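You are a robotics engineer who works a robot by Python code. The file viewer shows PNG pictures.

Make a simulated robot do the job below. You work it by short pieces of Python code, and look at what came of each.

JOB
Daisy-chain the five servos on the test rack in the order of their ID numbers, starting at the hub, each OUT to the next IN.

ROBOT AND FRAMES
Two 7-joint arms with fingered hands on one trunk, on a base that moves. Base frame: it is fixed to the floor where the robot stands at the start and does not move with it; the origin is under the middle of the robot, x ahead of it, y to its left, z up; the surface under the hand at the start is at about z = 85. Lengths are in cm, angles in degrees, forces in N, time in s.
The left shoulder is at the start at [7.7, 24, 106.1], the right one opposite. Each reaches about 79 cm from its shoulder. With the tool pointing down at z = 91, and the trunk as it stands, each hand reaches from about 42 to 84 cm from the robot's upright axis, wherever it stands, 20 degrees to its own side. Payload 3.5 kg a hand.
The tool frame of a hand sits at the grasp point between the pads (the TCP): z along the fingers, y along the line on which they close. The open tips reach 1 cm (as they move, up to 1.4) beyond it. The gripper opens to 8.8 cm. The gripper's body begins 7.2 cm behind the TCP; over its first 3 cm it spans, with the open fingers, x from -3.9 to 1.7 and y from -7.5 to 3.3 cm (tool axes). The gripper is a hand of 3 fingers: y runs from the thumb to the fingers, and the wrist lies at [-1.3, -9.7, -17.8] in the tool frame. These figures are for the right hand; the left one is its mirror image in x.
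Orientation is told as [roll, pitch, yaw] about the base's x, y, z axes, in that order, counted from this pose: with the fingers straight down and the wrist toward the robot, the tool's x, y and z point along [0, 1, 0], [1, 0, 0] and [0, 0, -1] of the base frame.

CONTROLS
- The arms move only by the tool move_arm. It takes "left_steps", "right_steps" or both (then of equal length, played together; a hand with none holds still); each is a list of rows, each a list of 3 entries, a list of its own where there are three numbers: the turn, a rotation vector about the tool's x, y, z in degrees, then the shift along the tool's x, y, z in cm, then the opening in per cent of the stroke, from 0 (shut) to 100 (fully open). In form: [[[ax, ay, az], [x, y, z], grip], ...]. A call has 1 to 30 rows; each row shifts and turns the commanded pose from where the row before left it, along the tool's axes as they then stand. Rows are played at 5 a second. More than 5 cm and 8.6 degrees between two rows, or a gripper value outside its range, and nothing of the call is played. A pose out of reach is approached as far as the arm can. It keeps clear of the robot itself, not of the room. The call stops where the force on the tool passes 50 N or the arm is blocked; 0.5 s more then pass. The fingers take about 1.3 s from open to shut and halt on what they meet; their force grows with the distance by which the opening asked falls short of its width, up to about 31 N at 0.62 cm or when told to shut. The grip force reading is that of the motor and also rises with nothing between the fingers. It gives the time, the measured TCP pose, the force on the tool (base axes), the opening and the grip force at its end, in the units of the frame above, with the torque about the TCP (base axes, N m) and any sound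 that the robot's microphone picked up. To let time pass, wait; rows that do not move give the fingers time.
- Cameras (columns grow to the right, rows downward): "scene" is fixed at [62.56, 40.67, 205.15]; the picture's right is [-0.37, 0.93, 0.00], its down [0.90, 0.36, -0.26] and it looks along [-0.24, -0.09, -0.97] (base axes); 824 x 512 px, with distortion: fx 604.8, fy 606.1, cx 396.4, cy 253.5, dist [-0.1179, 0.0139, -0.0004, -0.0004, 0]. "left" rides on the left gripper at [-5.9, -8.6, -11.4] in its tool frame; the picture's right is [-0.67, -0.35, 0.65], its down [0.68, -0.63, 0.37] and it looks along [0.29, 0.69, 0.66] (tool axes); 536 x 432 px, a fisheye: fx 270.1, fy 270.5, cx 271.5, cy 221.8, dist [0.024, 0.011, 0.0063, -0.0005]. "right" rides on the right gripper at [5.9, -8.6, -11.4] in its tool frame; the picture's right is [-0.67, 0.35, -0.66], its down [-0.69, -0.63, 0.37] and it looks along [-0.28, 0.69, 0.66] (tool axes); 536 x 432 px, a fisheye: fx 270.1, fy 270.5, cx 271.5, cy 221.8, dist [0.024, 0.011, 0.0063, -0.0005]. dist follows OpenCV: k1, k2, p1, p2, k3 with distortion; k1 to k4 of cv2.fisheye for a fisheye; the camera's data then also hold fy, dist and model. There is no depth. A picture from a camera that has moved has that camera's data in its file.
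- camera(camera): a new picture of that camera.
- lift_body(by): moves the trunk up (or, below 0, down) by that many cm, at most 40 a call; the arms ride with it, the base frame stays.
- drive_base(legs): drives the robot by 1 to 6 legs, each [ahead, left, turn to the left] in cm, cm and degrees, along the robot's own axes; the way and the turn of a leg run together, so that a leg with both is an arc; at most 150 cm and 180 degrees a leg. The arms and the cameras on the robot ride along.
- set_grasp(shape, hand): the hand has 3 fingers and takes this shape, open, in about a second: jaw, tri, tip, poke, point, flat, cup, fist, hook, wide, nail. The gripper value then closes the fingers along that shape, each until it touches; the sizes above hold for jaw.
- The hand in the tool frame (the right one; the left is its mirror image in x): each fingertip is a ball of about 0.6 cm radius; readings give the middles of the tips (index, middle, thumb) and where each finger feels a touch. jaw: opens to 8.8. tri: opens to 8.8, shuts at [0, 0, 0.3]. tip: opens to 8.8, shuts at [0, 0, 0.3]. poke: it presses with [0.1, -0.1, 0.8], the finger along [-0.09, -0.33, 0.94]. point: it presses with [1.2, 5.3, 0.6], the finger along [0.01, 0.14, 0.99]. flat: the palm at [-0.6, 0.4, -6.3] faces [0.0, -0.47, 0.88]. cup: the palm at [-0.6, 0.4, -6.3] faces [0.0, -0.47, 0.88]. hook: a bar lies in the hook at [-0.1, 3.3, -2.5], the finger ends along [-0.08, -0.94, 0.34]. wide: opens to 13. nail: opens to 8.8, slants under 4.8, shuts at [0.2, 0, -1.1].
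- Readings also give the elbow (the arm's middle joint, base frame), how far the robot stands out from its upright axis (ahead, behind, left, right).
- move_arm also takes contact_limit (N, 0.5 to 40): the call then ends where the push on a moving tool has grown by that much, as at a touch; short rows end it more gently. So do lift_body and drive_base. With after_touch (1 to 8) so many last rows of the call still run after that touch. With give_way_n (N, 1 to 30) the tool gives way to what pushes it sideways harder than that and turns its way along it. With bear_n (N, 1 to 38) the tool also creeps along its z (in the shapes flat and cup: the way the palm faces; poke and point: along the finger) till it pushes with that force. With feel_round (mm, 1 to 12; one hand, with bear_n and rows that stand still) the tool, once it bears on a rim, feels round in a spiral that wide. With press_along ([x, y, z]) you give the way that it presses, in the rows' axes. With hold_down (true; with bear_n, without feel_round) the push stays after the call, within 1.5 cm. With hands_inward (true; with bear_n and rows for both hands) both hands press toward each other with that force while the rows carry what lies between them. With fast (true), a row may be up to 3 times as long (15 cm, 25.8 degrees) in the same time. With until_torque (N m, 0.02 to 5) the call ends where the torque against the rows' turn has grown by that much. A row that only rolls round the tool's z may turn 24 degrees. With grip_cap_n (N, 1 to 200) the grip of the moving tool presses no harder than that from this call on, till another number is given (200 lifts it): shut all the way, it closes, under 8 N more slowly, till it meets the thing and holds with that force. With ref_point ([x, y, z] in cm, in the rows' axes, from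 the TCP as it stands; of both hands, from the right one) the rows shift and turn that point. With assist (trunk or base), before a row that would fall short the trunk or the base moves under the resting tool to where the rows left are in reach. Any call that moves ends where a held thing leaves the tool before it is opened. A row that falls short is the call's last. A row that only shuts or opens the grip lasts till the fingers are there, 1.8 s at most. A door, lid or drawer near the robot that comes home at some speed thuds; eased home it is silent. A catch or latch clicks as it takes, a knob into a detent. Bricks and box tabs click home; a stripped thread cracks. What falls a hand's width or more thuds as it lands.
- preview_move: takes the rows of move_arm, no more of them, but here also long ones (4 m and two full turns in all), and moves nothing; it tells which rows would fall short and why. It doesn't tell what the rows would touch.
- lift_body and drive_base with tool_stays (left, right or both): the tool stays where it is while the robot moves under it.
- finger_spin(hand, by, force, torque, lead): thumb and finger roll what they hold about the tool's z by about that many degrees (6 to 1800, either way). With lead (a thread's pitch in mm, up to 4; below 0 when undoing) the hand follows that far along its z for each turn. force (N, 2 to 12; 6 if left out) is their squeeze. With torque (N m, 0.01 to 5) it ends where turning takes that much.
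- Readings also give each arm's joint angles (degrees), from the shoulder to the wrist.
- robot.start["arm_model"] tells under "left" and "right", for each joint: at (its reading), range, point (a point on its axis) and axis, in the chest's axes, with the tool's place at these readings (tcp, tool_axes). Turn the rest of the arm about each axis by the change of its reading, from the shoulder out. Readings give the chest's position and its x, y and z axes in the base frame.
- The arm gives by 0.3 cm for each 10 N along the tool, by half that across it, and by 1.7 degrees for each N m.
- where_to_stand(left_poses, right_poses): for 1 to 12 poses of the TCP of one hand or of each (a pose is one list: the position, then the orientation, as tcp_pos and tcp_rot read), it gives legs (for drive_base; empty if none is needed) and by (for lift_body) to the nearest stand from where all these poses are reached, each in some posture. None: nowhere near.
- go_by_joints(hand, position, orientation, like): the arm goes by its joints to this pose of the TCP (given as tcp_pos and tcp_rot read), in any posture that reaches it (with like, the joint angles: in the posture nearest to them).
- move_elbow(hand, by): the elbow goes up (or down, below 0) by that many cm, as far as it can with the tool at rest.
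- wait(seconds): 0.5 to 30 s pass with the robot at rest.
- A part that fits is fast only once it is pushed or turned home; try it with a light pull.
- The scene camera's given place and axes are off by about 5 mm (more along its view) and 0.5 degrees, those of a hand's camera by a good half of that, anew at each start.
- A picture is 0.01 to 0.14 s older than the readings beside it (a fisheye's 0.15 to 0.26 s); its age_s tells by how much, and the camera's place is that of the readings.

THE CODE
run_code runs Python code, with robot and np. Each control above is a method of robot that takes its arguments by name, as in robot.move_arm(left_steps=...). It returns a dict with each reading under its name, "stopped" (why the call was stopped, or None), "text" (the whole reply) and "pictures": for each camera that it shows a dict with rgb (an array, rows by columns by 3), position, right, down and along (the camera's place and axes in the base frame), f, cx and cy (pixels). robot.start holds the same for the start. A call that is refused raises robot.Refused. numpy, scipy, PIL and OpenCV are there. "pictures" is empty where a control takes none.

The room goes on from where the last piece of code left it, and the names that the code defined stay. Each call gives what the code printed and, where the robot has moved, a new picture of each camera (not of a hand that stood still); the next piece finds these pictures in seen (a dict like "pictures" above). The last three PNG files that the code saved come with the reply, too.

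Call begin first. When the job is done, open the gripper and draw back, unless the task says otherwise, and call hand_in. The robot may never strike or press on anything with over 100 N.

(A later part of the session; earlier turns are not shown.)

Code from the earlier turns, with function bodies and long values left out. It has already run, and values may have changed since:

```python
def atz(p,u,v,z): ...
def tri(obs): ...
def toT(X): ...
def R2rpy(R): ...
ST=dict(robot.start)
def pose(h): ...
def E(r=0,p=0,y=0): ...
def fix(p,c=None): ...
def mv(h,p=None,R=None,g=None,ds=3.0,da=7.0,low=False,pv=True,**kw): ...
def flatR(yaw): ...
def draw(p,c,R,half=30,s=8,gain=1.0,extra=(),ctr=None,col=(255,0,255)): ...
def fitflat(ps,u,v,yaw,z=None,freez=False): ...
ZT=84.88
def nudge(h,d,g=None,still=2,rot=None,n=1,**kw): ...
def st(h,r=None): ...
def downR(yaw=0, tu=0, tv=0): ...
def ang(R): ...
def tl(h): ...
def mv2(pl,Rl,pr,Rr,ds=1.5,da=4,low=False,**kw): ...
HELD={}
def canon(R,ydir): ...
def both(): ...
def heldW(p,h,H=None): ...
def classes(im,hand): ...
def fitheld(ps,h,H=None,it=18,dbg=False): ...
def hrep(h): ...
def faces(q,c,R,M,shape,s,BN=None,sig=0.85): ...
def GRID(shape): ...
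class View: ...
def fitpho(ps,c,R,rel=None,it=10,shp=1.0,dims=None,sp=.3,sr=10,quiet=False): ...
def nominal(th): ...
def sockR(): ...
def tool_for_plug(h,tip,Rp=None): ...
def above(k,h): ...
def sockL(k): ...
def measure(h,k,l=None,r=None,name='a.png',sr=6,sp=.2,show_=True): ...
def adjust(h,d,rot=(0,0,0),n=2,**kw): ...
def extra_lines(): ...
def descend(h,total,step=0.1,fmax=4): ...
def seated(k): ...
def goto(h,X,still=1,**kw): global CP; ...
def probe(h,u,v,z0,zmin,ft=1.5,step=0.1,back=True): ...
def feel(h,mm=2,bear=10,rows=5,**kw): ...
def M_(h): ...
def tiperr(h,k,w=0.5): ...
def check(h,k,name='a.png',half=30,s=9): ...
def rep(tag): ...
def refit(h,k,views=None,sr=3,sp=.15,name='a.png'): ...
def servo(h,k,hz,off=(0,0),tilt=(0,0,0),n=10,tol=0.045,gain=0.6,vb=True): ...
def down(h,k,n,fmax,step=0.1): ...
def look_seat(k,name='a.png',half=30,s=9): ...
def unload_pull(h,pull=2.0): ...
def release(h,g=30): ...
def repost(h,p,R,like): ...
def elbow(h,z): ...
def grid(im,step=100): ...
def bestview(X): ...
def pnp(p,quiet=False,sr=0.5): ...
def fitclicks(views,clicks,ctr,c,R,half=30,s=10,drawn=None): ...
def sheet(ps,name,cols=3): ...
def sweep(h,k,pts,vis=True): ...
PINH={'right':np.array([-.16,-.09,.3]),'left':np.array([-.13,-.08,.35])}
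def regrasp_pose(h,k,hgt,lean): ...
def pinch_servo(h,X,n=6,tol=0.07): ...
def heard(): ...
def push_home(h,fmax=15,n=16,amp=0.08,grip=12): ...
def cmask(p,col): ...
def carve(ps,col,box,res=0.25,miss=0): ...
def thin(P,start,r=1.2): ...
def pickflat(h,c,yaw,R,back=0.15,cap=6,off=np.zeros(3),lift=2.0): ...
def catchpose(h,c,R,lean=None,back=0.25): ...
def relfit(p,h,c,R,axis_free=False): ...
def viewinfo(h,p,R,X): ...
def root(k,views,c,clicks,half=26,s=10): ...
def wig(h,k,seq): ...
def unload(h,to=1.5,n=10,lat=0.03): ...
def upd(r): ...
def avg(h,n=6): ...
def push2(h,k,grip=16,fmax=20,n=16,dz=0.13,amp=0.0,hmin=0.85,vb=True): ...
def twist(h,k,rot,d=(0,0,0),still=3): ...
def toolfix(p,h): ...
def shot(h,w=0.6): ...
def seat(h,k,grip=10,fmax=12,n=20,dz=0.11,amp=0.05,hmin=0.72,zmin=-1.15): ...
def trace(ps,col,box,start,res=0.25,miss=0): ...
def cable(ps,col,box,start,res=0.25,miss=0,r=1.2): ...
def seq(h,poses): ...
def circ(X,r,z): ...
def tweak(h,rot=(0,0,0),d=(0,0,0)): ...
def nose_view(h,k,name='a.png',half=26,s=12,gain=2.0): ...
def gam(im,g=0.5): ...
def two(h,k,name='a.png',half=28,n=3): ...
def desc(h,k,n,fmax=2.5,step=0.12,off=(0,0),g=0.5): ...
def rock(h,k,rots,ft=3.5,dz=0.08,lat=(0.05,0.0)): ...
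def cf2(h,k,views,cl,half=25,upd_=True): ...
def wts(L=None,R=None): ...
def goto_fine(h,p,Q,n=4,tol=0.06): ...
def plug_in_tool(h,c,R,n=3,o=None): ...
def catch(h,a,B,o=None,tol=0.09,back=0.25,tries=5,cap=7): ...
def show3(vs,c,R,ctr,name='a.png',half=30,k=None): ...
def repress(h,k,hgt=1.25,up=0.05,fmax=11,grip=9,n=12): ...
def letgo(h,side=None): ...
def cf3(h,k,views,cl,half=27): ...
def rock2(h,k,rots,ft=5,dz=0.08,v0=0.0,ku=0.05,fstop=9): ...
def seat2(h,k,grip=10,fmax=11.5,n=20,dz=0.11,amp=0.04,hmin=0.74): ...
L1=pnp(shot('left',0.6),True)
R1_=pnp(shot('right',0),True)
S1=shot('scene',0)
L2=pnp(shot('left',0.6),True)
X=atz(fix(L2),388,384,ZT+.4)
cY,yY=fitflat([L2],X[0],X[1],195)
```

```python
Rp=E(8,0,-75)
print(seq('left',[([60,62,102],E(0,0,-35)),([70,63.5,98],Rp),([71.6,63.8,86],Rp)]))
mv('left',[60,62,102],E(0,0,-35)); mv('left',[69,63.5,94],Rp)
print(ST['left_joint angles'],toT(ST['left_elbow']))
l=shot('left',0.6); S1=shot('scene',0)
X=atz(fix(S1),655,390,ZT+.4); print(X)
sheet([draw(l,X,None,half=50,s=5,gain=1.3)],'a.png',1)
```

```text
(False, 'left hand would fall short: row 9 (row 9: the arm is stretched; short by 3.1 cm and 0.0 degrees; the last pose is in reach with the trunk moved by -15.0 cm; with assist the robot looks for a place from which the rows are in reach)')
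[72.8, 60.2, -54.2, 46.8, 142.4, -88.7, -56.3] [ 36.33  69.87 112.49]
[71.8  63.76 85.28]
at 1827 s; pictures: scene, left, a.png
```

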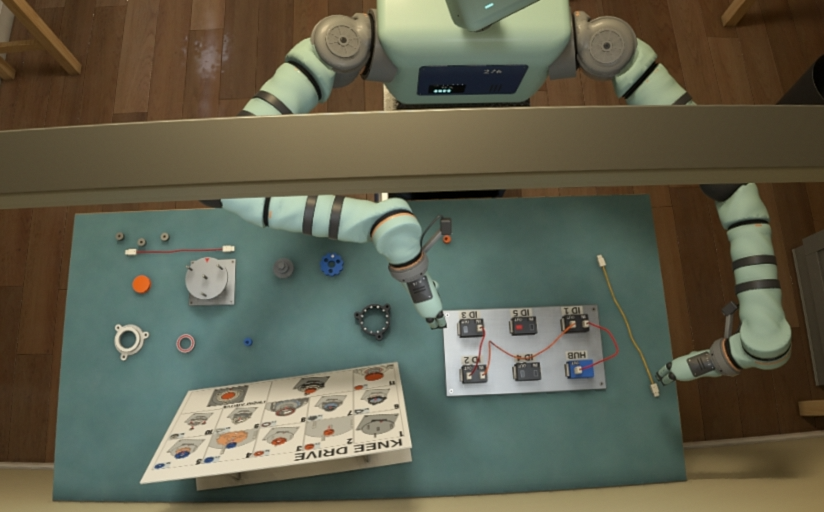

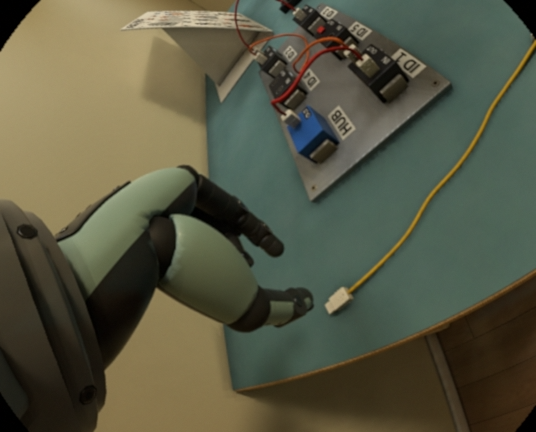

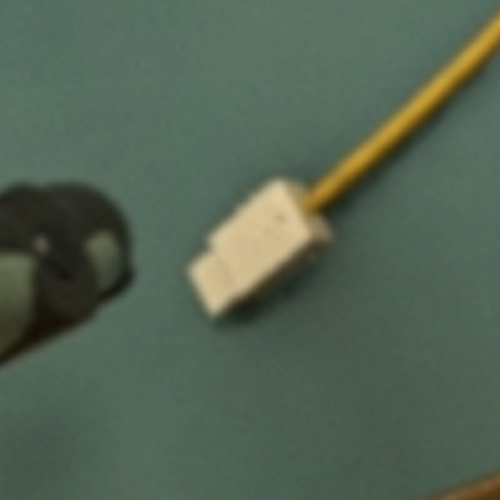

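```python
cY,yY=fitflat([l],71.8,63.76,15); print(cY,yY)
r=upd(robot.lift_body(by=-10,tool_stays='both')); print(r['stopped'],pose('left')[0],pose('right')[0])
print(ST['left_joint angles'],ST['right_joint angles'],toT(ST['left_elbow']),toT(ST['right_elbow']))
Rp=E(10,0,yY-90)
print(seq('left',[([cY[0],cY[1],90],Rp),([cY[0],cY[1],85.7],Rp)]))
mv('left',[cY[0]-0.6,cY[1]+0.2,90.5],Rp,ds=1.5)
l2=shot('left',0.6)
cY2,yY2=fitflat([l2],cY[0],cY[1],yY); print(cY2,yY2)
sheet([draw(p,cY2,flatR(yY2),half=30,s=8,gain=1.3) for p in (l,l2)],'a.png',2)
```

```text
[71.5  63.62 85.28] 12.834935201244019
None [68.92 63.43 94.26] [ 57.14  20.08 101.16]
[85.7, 76.5, -52.8, 64.8, 148.4, -95.1, -40.6] [108.8, 70.3, -64.4, 127.9, 91.8, -82.1, 108.0] [ 36.6   73.56 106.59] [ 39.93 -15.99 113.2 ]
(True, 'every row is in reach')
[71.4  63.57 85.28] 12.03003099393976
at 1831 s; pictures: scene, left, a.png
```

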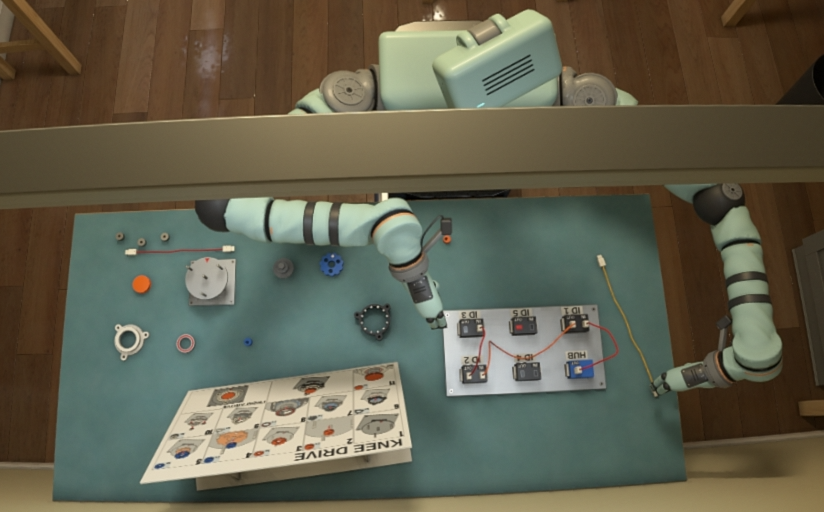

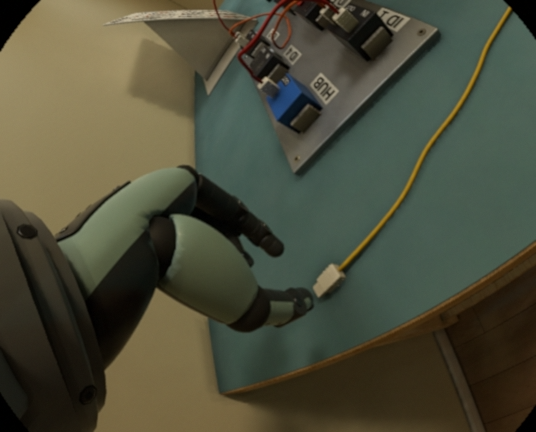

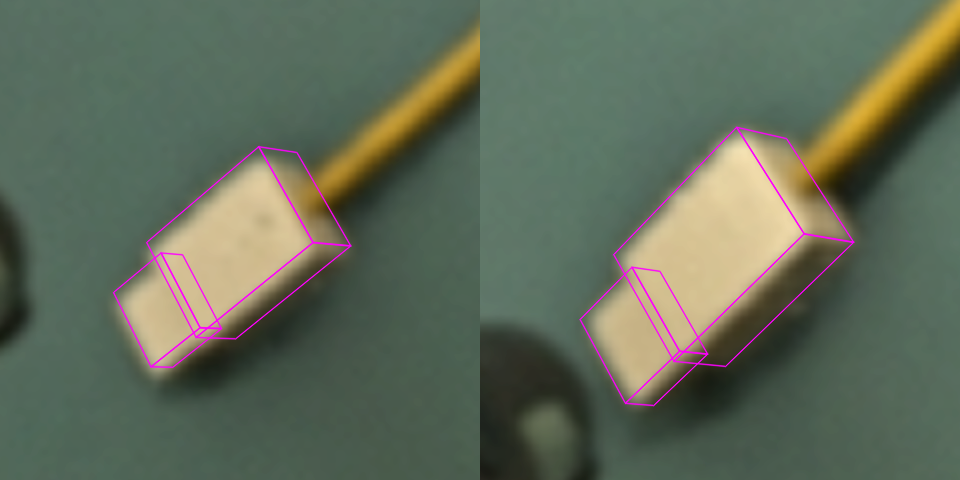

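```python
mv('left',[cY2[0],cY2[1],88.3],Rp,ds=1)
pickflat('left',cY2,yY2,Rp,back=0.15,cap=6)
l=shot('left',0.6)
t,Q=toolfix(l,'left'); X=t+Q@PINH['left']
sheet([draw(l,X,None,half=45,s=6,gain=1.3)],'a.png',1)
```

```text
pos err [ 0.03  0.02 -0.22]
STOP stopped in row 13 (left hand): the force on the tool changed by as much as was asked; the commanded pose now lies on the row's line, as far along as the tool got
[71.47 63.33 86.07] [ 10.1  -0.3 -77.4] F [-0.25  0.44  0.2 ] open 2.7 g 0.1 tips [ 0.04  1.88  0.3  -0.04 -2.03  0.3 ] []
[71.46 63.33 86.1 ] [ 10.1  -0.3 -77.4] F [ 0.22 -0.23  1.  ] open 0.55 g 6.1 tips [-0.12  0.6   0.42 -0.04 -1.38  0.34] ['left_touch: [[-0.13, 0.32, 0.38], -, [0.08, -0.89, 0.32]]']
[71.25 63.52 87.98] [ 10.1  -0.3 -77.4] F [-0.32  0.1   0.17] open 0.54 g 5.6 tips [-0.12  0.6   0.42 -0.04 -1.38  0.34] ['left_touch: [[-0.06, 0.4, 0.38], -, [-0.02, -0.93, 0.29]]']
at 1841 s; pictures: scene, left, a.png
```

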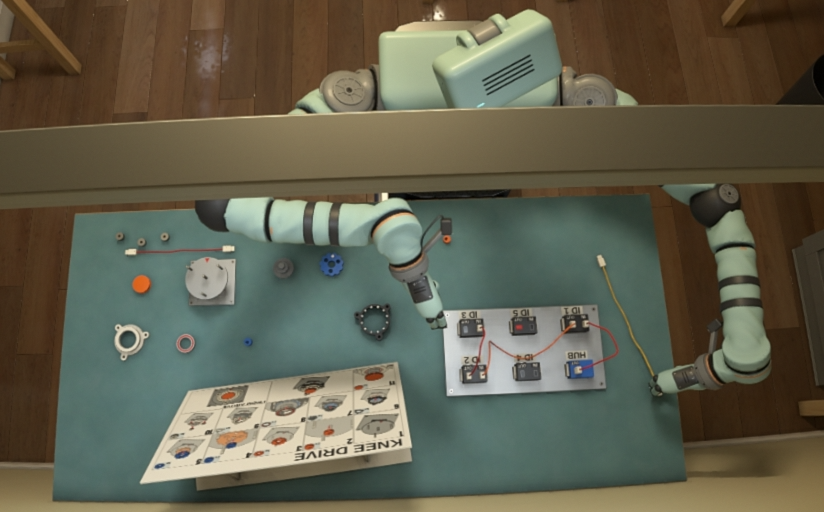

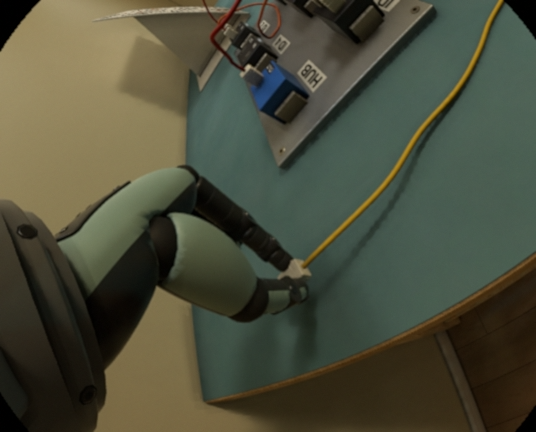

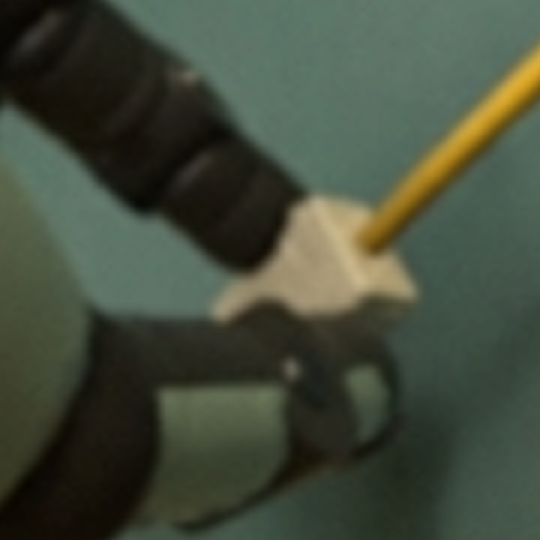

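```python
mv('left',[68,63,96],E(15,0,-72),ds=1.5)
r=upd(robot.lift_body(by=10,tool_stays='both')); print(r['stopped'],pose('left')[0],pose('right')[0])
mv('left',[61,61.5,105],E(22,0,-55),ds=1.5,da=4)
mv('left',[53,60,113],E(28,0,-35),ds=1.5,da=4)
print(ST['left_joint angles'],toT(ST['left_elbow'])); st('left')
mv('left',[50,57,120],E(32,0,-20),ds=1.5,da=4)
print(ST['left_joint angles'],toT(ST['left_elbow'])); st('left')
```

```text
None [68.   62.77 96.01] [ 57.31  20.18 100.93]
[80.5, 103.1, -50.1, 126.0, 104.0, -76.3, 29.4] [ 19.19  78.49 124.84]
[ 52.86  59.91 112.67] [ 27.6   0.1 -35.2] F [ 0.78 -0.45  0.2 ] open 0.41 g 5.7 tips [-0.14  0.77  0.45 -0.09 -1.18  0.31] ['left_touch: [[-0.19, 0.34, 0.39], -, [-0.14, -0.79, 0.33]]']
[99.9, 92.2, -52.0, 127.3, 116.8, -114.9, 64.3] [ 24.62  76.41 127.03]
[ 50.17  57.24 120.21] [ 32.5   0.1 -20.1] F [-0.26 -0.1   0.  ] open 0.41 g 5.9 tips [-0.14  0.77  0.45 -0.09 -1.18  0.31] ['left_touch: [[-0.19, 0.42, 0.34], -, [-0.1, -0.8, 0.2]]']
at 1851 s; pictures: scene, left
```

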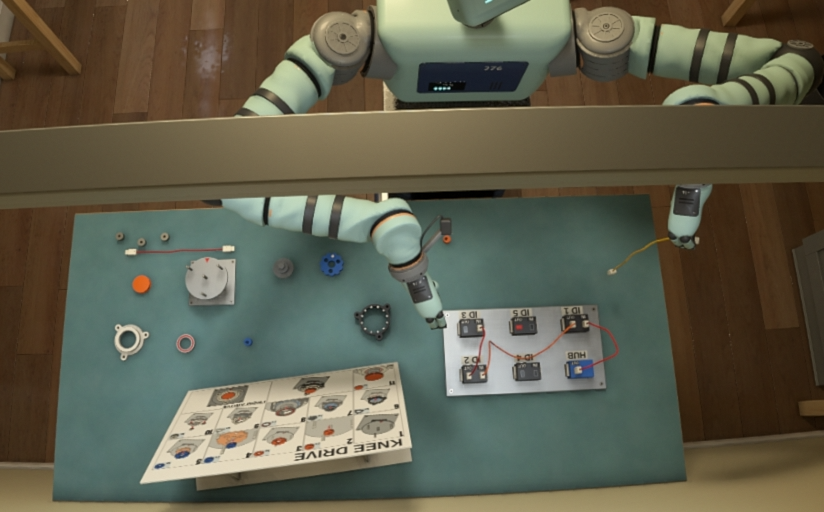

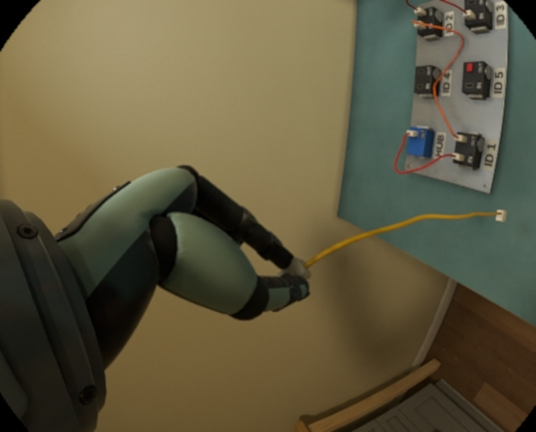

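```python
mv('right',[50,20,100],E(30,0,0))
mv('left',[49,43,120],E(33,0,-10),ds=1.2,da=4)
mv('right',[49,30,95],E(30,0,0),ds=2)
print(ST['left_joint angles'],ST['right_joint angles'],toT(ST['left_elbow']),toT(ST['right_elbow'])); st('left')
upd(robot.wait(seconds=4))
l=pnp(shot('left',0.6),True); r=pnp(shot('right',0),True)
```

```text
[127.7, 63.5, -76.7, 121.9, 132.9, -134.2, 108.5] [81.1, 43.9, -75.4, 127.5, 59.5, -84.7, 143.1] [ 33.76  64.78 134.43] [ 41.34  -8.73 111.76]
[ 49.14  42.79 120.12] [32.6 -0.1 -9.9] F [0.17 0.14 0.5 ] open 0.41 g 5.9 tips [-0.14  0.77  0.45 -0.09 -1.18  0.31] ['left_touch: [[-0.17, 0.43, 0.45], -, [-0.1, -0.79, 0.29]]']
pnp: no features
at 1863 s; pictures: scene, right, left
```

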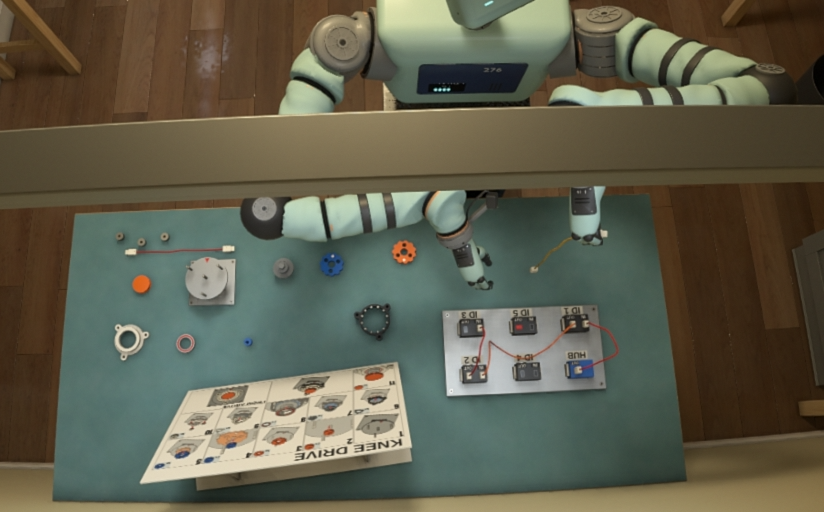

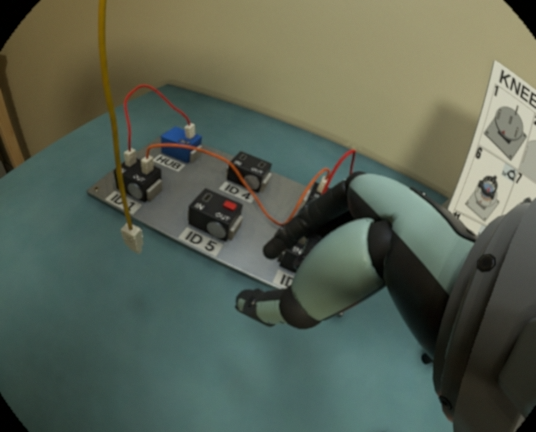

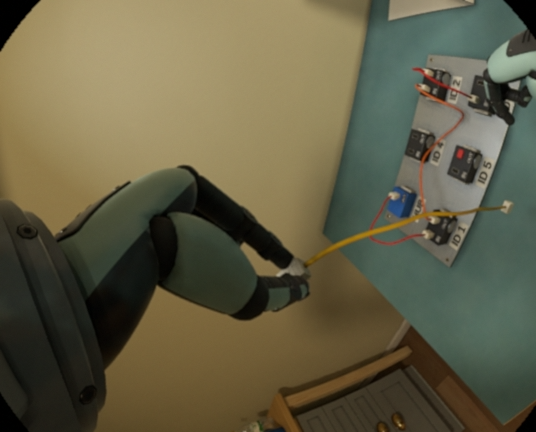

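```python
X,e=tri([(fix(l),506,207),(fix(r),133,238)]); print(X,e)
sheet([draw(p,X,None,half=25,s=12,gain=1.4) for p in (l,r)],'a.png',2)
```

```text
[48.36 39.48 92.31] [array([-0.1, -0.2]), array([-0.2,  0.1])]
at 1863 s; pictures: a.png
```

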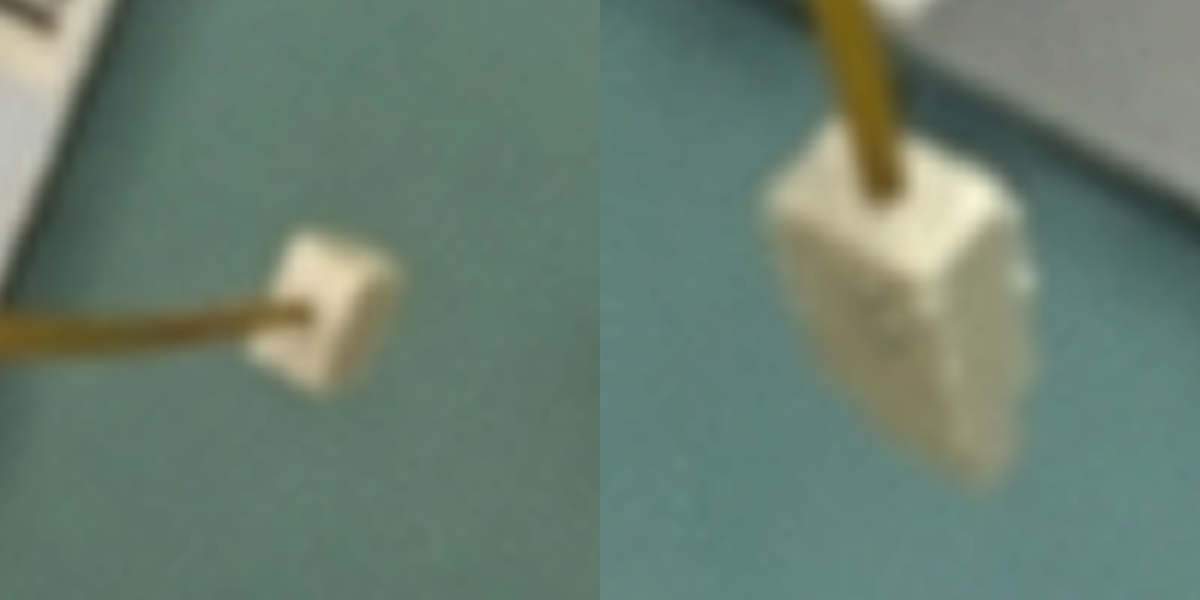

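```python
# plug frame yaw ~90: +u' = +v, +v' = -u
cB,RB=fitclicks([l,r],[{'E':(305,315),'A':(318,395),'D':(245,352),'C':(297,232),'B':(362,262)},{'E':(880,190),'A':(768,208),'B':(925,285),'C':(1012,188),'D':(845,122)}],X,X,downR(88),half=25,s=12)
print(cB,ang(RB))
c2,R2=fitpho([l,r],cB,RB,shp=0.5,sp=.15,sr=6,it=12,quiet=True); print(c2,ang(R2))
sheet([draw(p,c,R,half=25,s=9,gain=1.3,ctr=X) for c,R in((cB,RB),(c2,R2)) for p in (l,r)],'a.png',4)
p_,Q_=catchpose('right',c2,R2); print(p_,R2rpy(Q_))
pre=p_-2.5*R2[:,0]; print(pre)
print(seq('right',[([50,33,96],E(30,0,45)),(pre+[0,-2,1],Q_),(pre,Q_),(p_,Q_)]))
```

```text
click res [-0.  -0.5 -0.3 -0.9  0.4 -0.1 -0.3  0.1 -0.1  0.3  0.3  0.7 -0.2 -0.   0.1 -0.2 -0.8  0.2 -0.2 -0.3]
[48.17 39.17 92.86] [-3.21  5.43 92.02]
[48.14 39.23 92.92] [-1.32 -2.4  92.4 ]
[48.17 39.29 93.51] [28.68 -2.4  92.4 ]
[50.67 39.4  93.57]
(True, 'every row is in reach')
at 1863 s; pictures: scene, a.png
```

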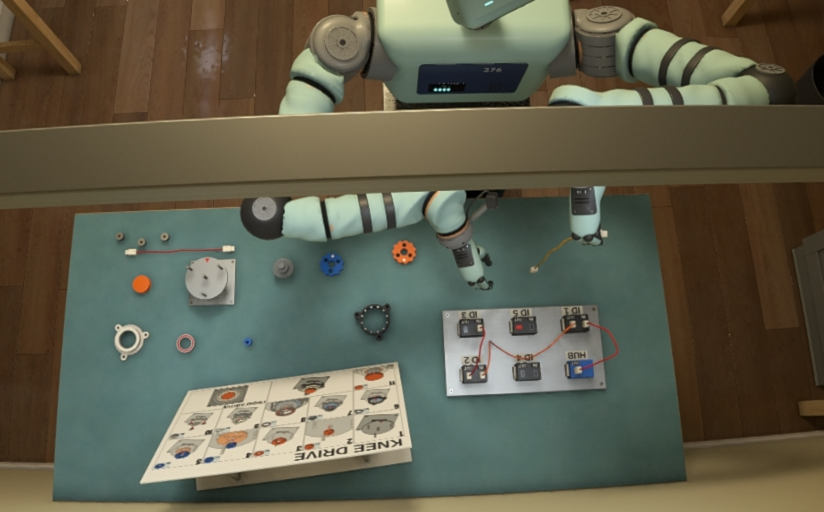

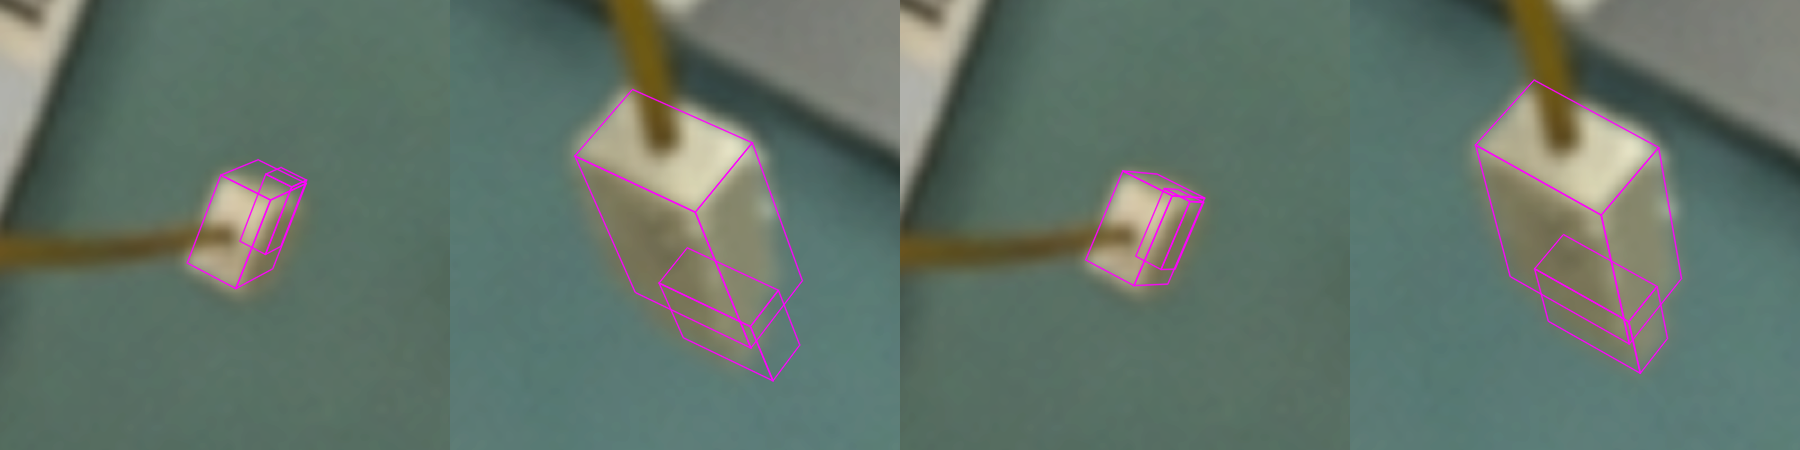

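```python
mv('right',[51,33,96],E(30,0,45),ds=2)
mv('right',pre+[0.7,-1.5,1],Q_,ds=1.5,da=6)
mv('right',pre,Q_,ds=1)
print(ST['right_joint angles'],toT(ST['right_elbow']))
upd(robot.wait(seconds=2))
l2=shot('left',0.6); r2=pnp(shot('right',0),True)
c3,R3=fitpho([r,l2,r2],c2,R2,shp=0.5,sp=.4,sr=6,it=14,quiet=False); print(c3,ang(R3))
sheet([draw(p,c3,R3,half=30,s=9,gain=1.3) for p in (r,l2,r2)],'a.png',3)
```

```text
[84.1, 13.8, -62.7, 57.3, 141.8, -87.0, -6.8] [ 42.34   6.79 109.3 ]
shifts [-0.1 -0.1  0.6 -0.2  0.3  0.1] 
[48.08 39.13 93.02] [ 0.26 -2.07 90.84]
at 1871 s; pictures: scene, right, a.png
```

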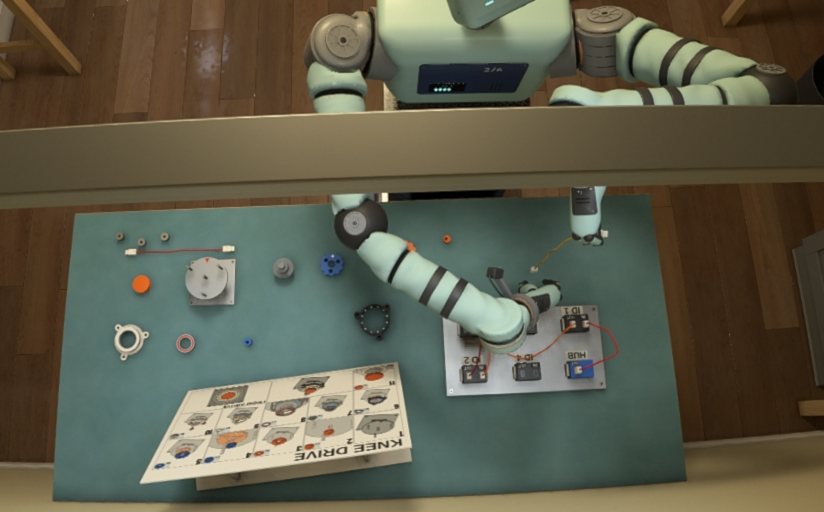

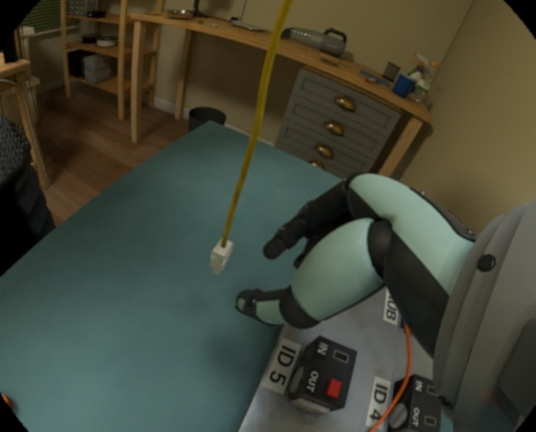

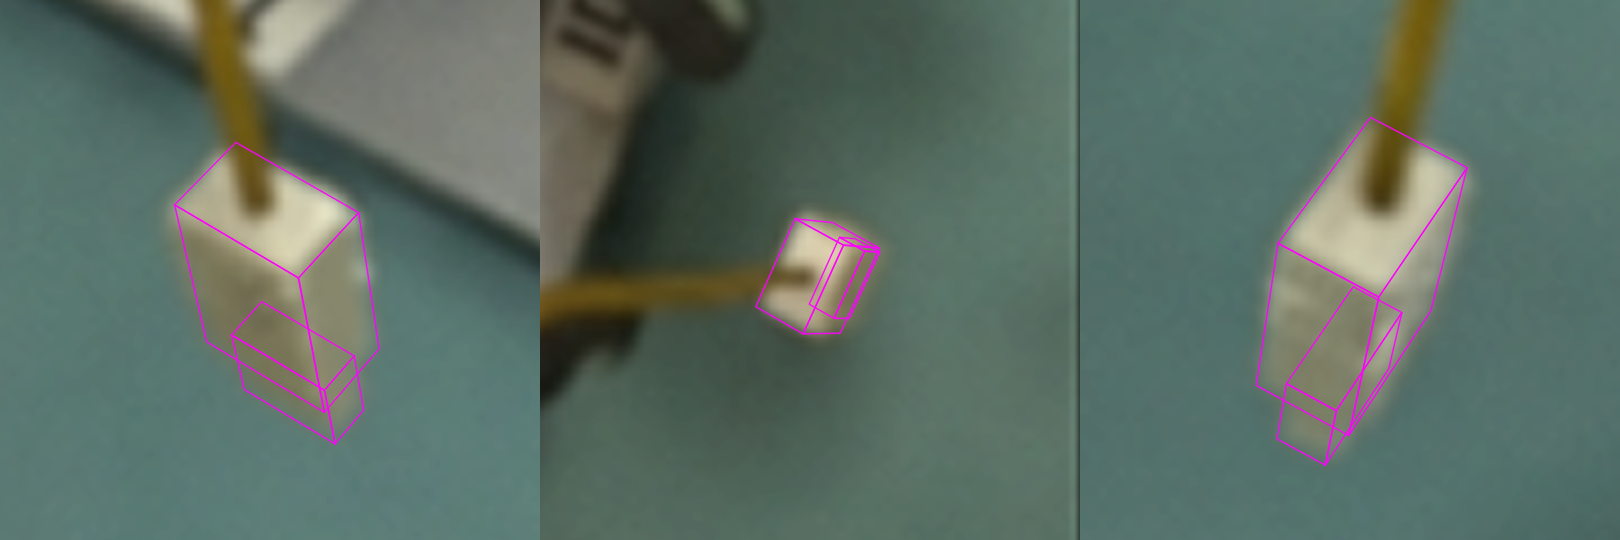

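```python
p_,Q_=catchpose('right',c3,R3,back=0.35)
mv('right',p_,Q_,ds=0.5)
goto_fine('right',p_,Q_,n=2,tol=0.08)
upd(robot.wait(seconds=2.5))
ok,a,B=catch('right',c3,R3,'left',back=0.35,tol=0.07)
r3=pnp(shot('right',0.6),True); l3=shot('left',0)
sheet([draw(p,a,B,half=40,s=7,gain=1.3) for p in (l3,r3)],'a.png',2)
```

```text
err [-0.08 -0.05 -0.04]
pinch in plug [ 0.05 -0.   -0.27] [-1.33 -0.94 90.3 ]
pinch in plug [ 0.05 -0.01 -0.28] [-1.33 -0.71 90.15]
[48.02 39.13 93.68] [30.3 -2.  90.9] F [-0.1  -0.12  0.  ] open 0.61 g 6.6 tips [ 0.08  0.79  0.37  0.04 -1.02  0.2 ] ['left_touch: [[-0.24, 0.44, 0.35], -, [-0.07, -0.86, 0.37]]', 'right_touch: [[0.08, 0.49, 0.43], -, [0.03, -0.76, 0.34]]']
at 1879 s; pictures: scene, right, a.png
```

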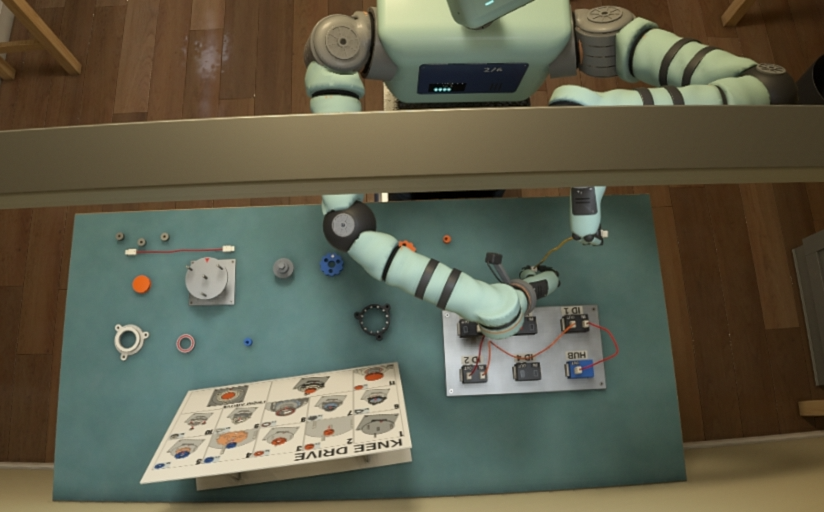

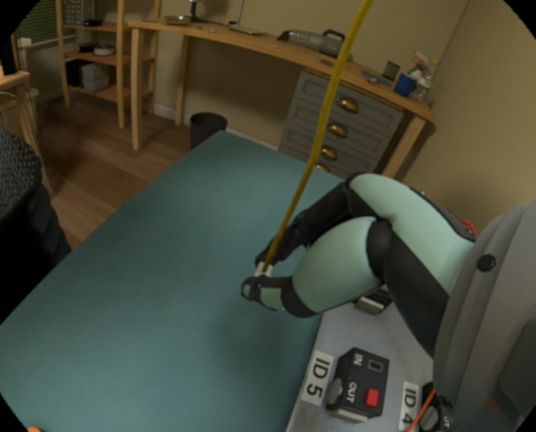

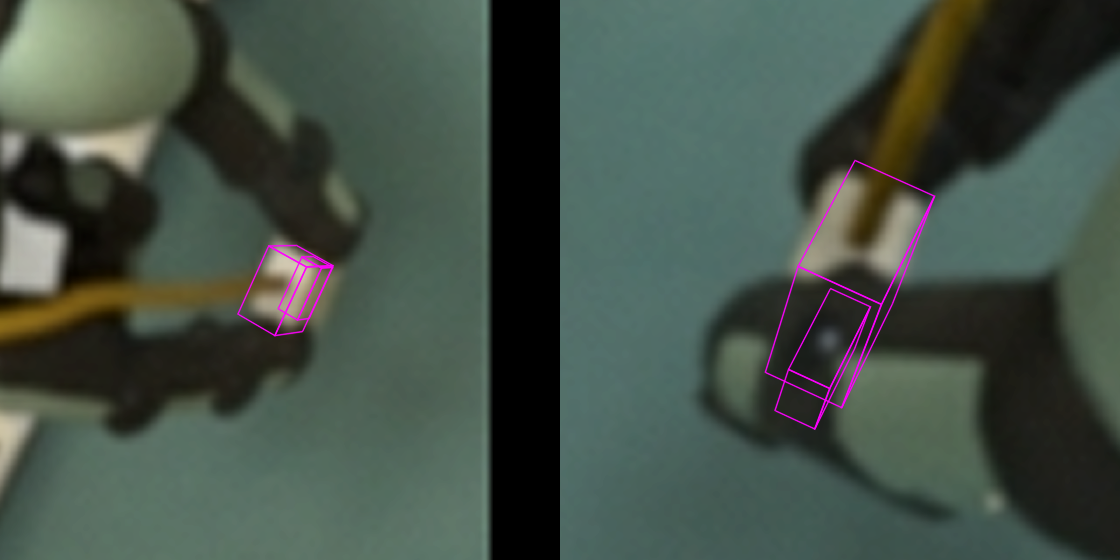

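```python
q=pnp(shot('right',0.5),True); t,Q=toolfix(q,'right'); HELD['right']=(Q.T@(a+B@[0.03,-0.08,0]-t),Q.T@B); hrep('right')
mv2([49,48,114],E(20,0,-5),[49,37,95],E(30,0,50))
mv2([49,53,106],E(0,0,0),[49,34,97],E(30,0,10))
mv2([49,52,97],E(-35,0,0),[49,33,105],E(10,0,0))
print(ST['left_joint angles'],ST['right_joint angles'],toT(ST['left_elbow']),toT(ST['right_elbow'])); st('left'); st('right')
print(seq('right',[([49,33,112],E(-15,0,0)),([49,33,116.5],E(-35,0,0))]))
```

```text
right c [-0.29 -0.17  0.55] nose [-0.53 -0.02  0.85] wide [-0.02  1.    0.01] tip [-1.11 -0.2   1.89] tool rpy for plug down [31.71 -1.33  0.81]
[59.6, 104.8, -68.3, 132.1, 78.5, -21.0, 75.4] [111.9, 35.7, -78.7, 115.3, 97.7, -99.4, 141.3] [ 18.21  79.29 122.32] [ 41.94   0.34 126.03]
[49.04 51.96 97.05] [-35.4  -0.2   0.1] F [ 0.19 -0.3  -0.5 ] open 0.41 g 6.4 tips [-0.14  0.77  0.45 -0.09 -1.18  0.31] ['left_touch: [[-0.26, 0.36, 0.37], -, [-0.06, -0.87, 0.3]]', 'right_touch: [[0.07, 0.55, 0.38], -, [0.12, -0.74, 0.31]]']
[ 49.02  33.16 104.91] [ 9.9  0.1 -0. ] F [-0.44  0.74 -0.8 ] open 0.61 g 6.5 tips [ 0.08  0.79  0.37  0.12 -1.14  0.16] ['left_touch: [[-0.26, 0.36, 0.37], -, [-0.06, -0.87, 0.3]]', 'right_touch: [[0.07, 0.55, 0.38], -, [0.12, -0.74, 0.31]]']
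(True, 'every row is in reach')
at 1888 s; pictures: scene, right, left
```

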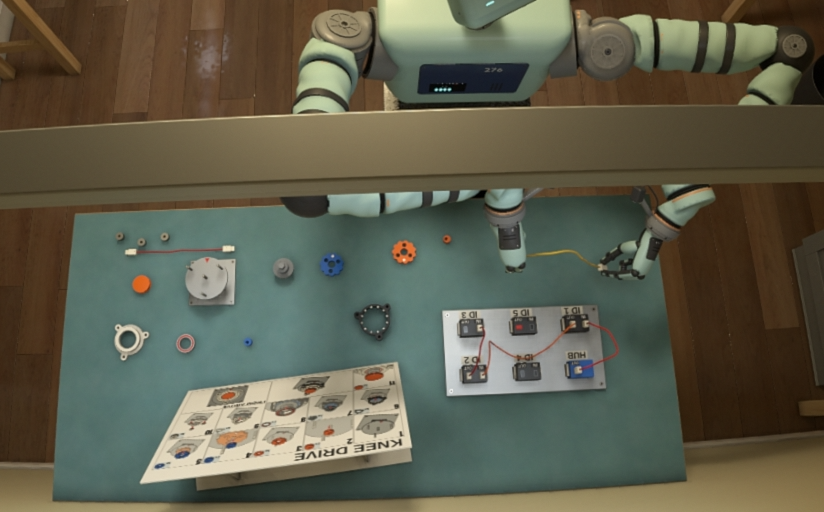

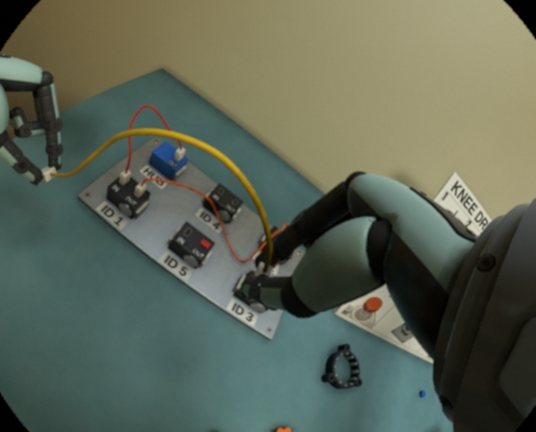

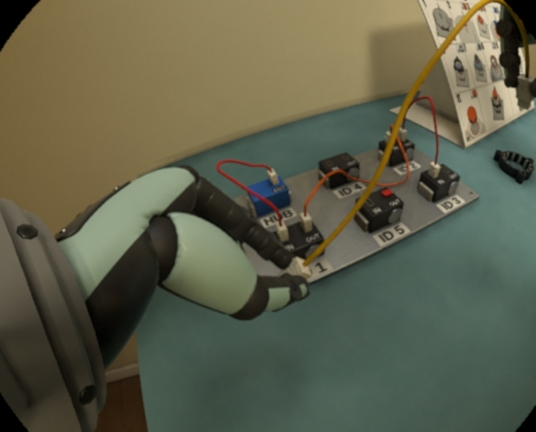

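```python
mv2([49,48,95],E(-35,0,0),[49,33,112],E(-15,0,0))
mv2([49,44,94],E(-35,0,0),[49,33,116.5],E(-35,0,0))
print(ST['left_joint angles'],ST['right_joint angles'],toT(ST['left_elbow']),toT(ST['right_elbow']))
nudge('left',[0,0,0],g=32,still=4)
mv('left',[49,47,95.5],E(-30,0,0),ds=1)
upd(robot.wait(seconds=5))
l=pnp(shot('left',0.6),True); r=pnp(shot('right',0),True)
```

```text
[55.1, 87.6, -61.9, 136.6, 53.4, -41.2, 109.3] [142.4, 16.0, -92.6, 80.9, 142.5, -131.2, 120.2] [ 24.32  78.62 115.68] [ 34.15  14.01 136.47]
pnp: no features
at 1901 s; pictures: scene, right, left
```

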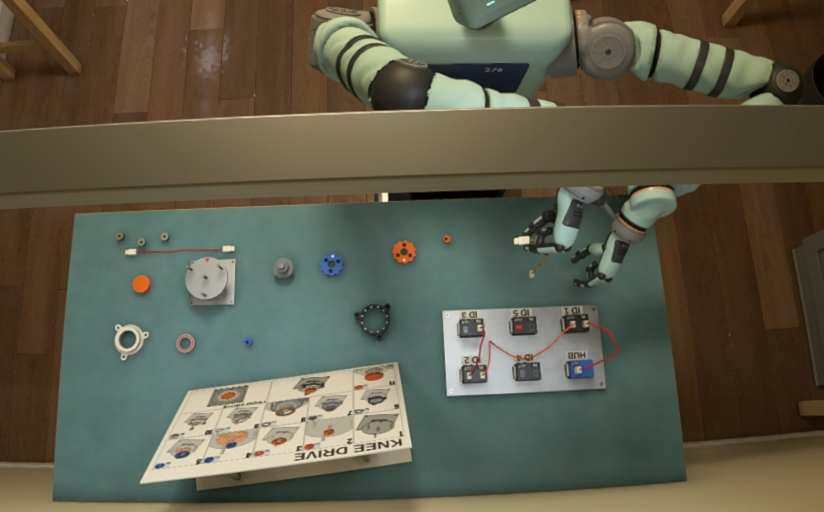

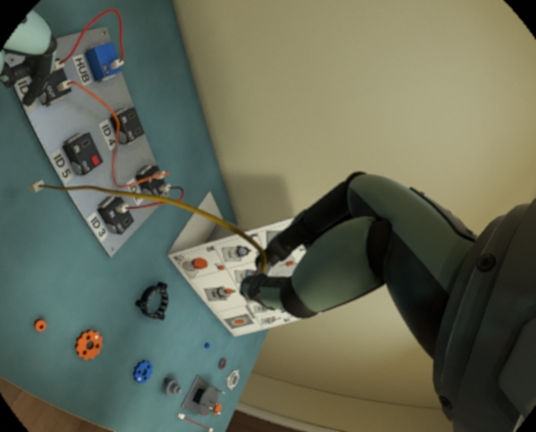

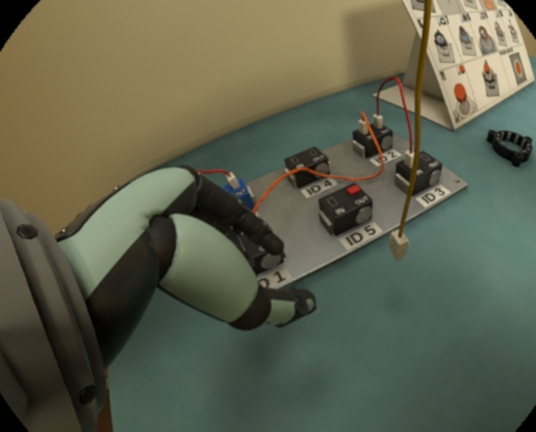

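```python
X,e=tri([(fix(l),399,245),(fix(r),38,186)]); print(X,e)
sheet([draw(p,X,None,half=25,s=12,gain=1.4) for p in (l,r)],'a.png',2)
```

```text
[49.11 38.43 91.78] [array([-0.9, -0.5]), array([-0.3,  0.6])]
at 1901 s; pictures: a.png
```

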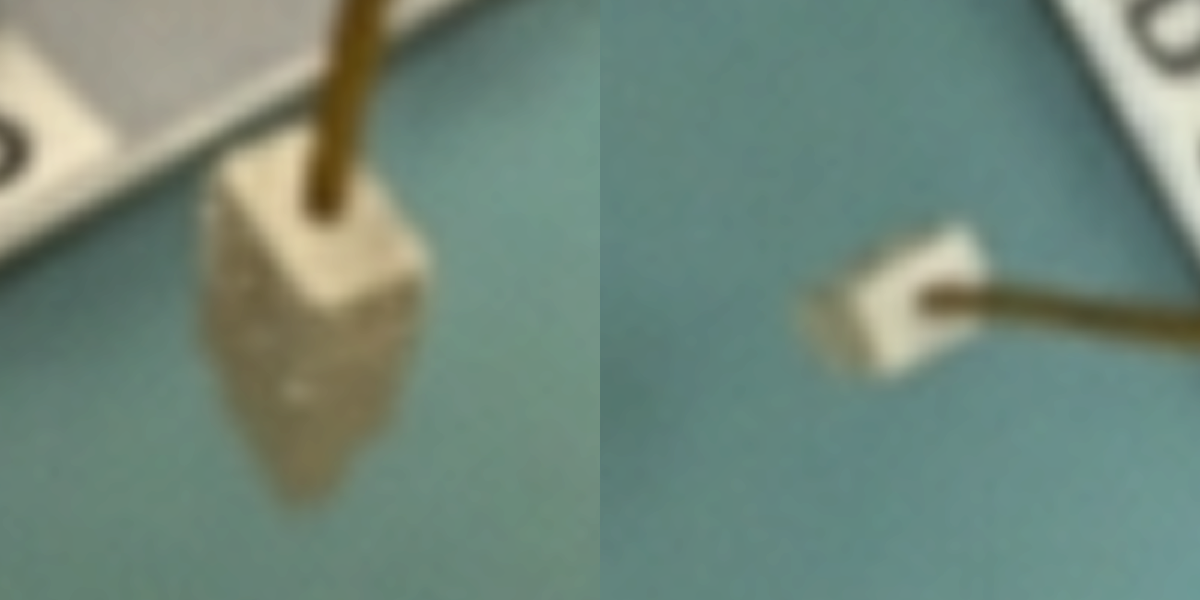

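```python
cA,RA=fitclicks([l,r],[{'E':(325,212),'A':(218,170),'B':(325,312),'C':(428,262),'D':(320,120),'nb':(292,515)},{'E':(930,300),'A':(962,225),'D':(1000,305),'C':(885,378),'B':(848,295)}],X,X,downR(0),half=25,s=12)
print(cA,ang(RA))
c2,R2=fitpho([l,r],cA,RA,shp=0.5,sp=.15,sr=6,it=12,quiet=True); print(c2,ang(R2))
p_,Q_=catchpose('left',c2,R2,back=.35); print(p_,R2rpy(Q_))
pre=p_+2.5*R2[:,0]
mv('left',pre,Q_,ds=1)
upd(robot.wait(seconds=2))
l2=pnp(shot('left',0.6),True); r2=shot('right',0)
c3,R3=fitpho([l,r2,l2],c2,R2,shp=0.5,sp=.3,sr=6,it=14,quiet=False); print(c3,ang(R3))
sheet([draw(p,c3,R3,half=30,s=9,gain=1.3) for p in (l,r2,l2)],'a.png',3)
```

```text
click res [-0.1  0.2 -0.2 -0.6  0.1  0.5  0.5  0.3 -0.  -0.4  0.1  0.3 -0.3 -0.   0.3  0.1  0.2 -0.2  0.2 -0.3  0.1  0.1]
[48.85 38.73 92.4 ] [-1.9  -0.65 -5.52]
[48.84 38.76 92.44] [-2.6   0.39 -5.2 ]
[48.95 39.07 93.01] [-32.6    0.39  -5.2 ]
shifts [-0.7  0.3  0.1  0.3  0.4 -0.2] 
[48.8  38.77 92.54] [-1.96 -0.16 -6.31]
at 1906 s; pictures: scene, left, a.png
```

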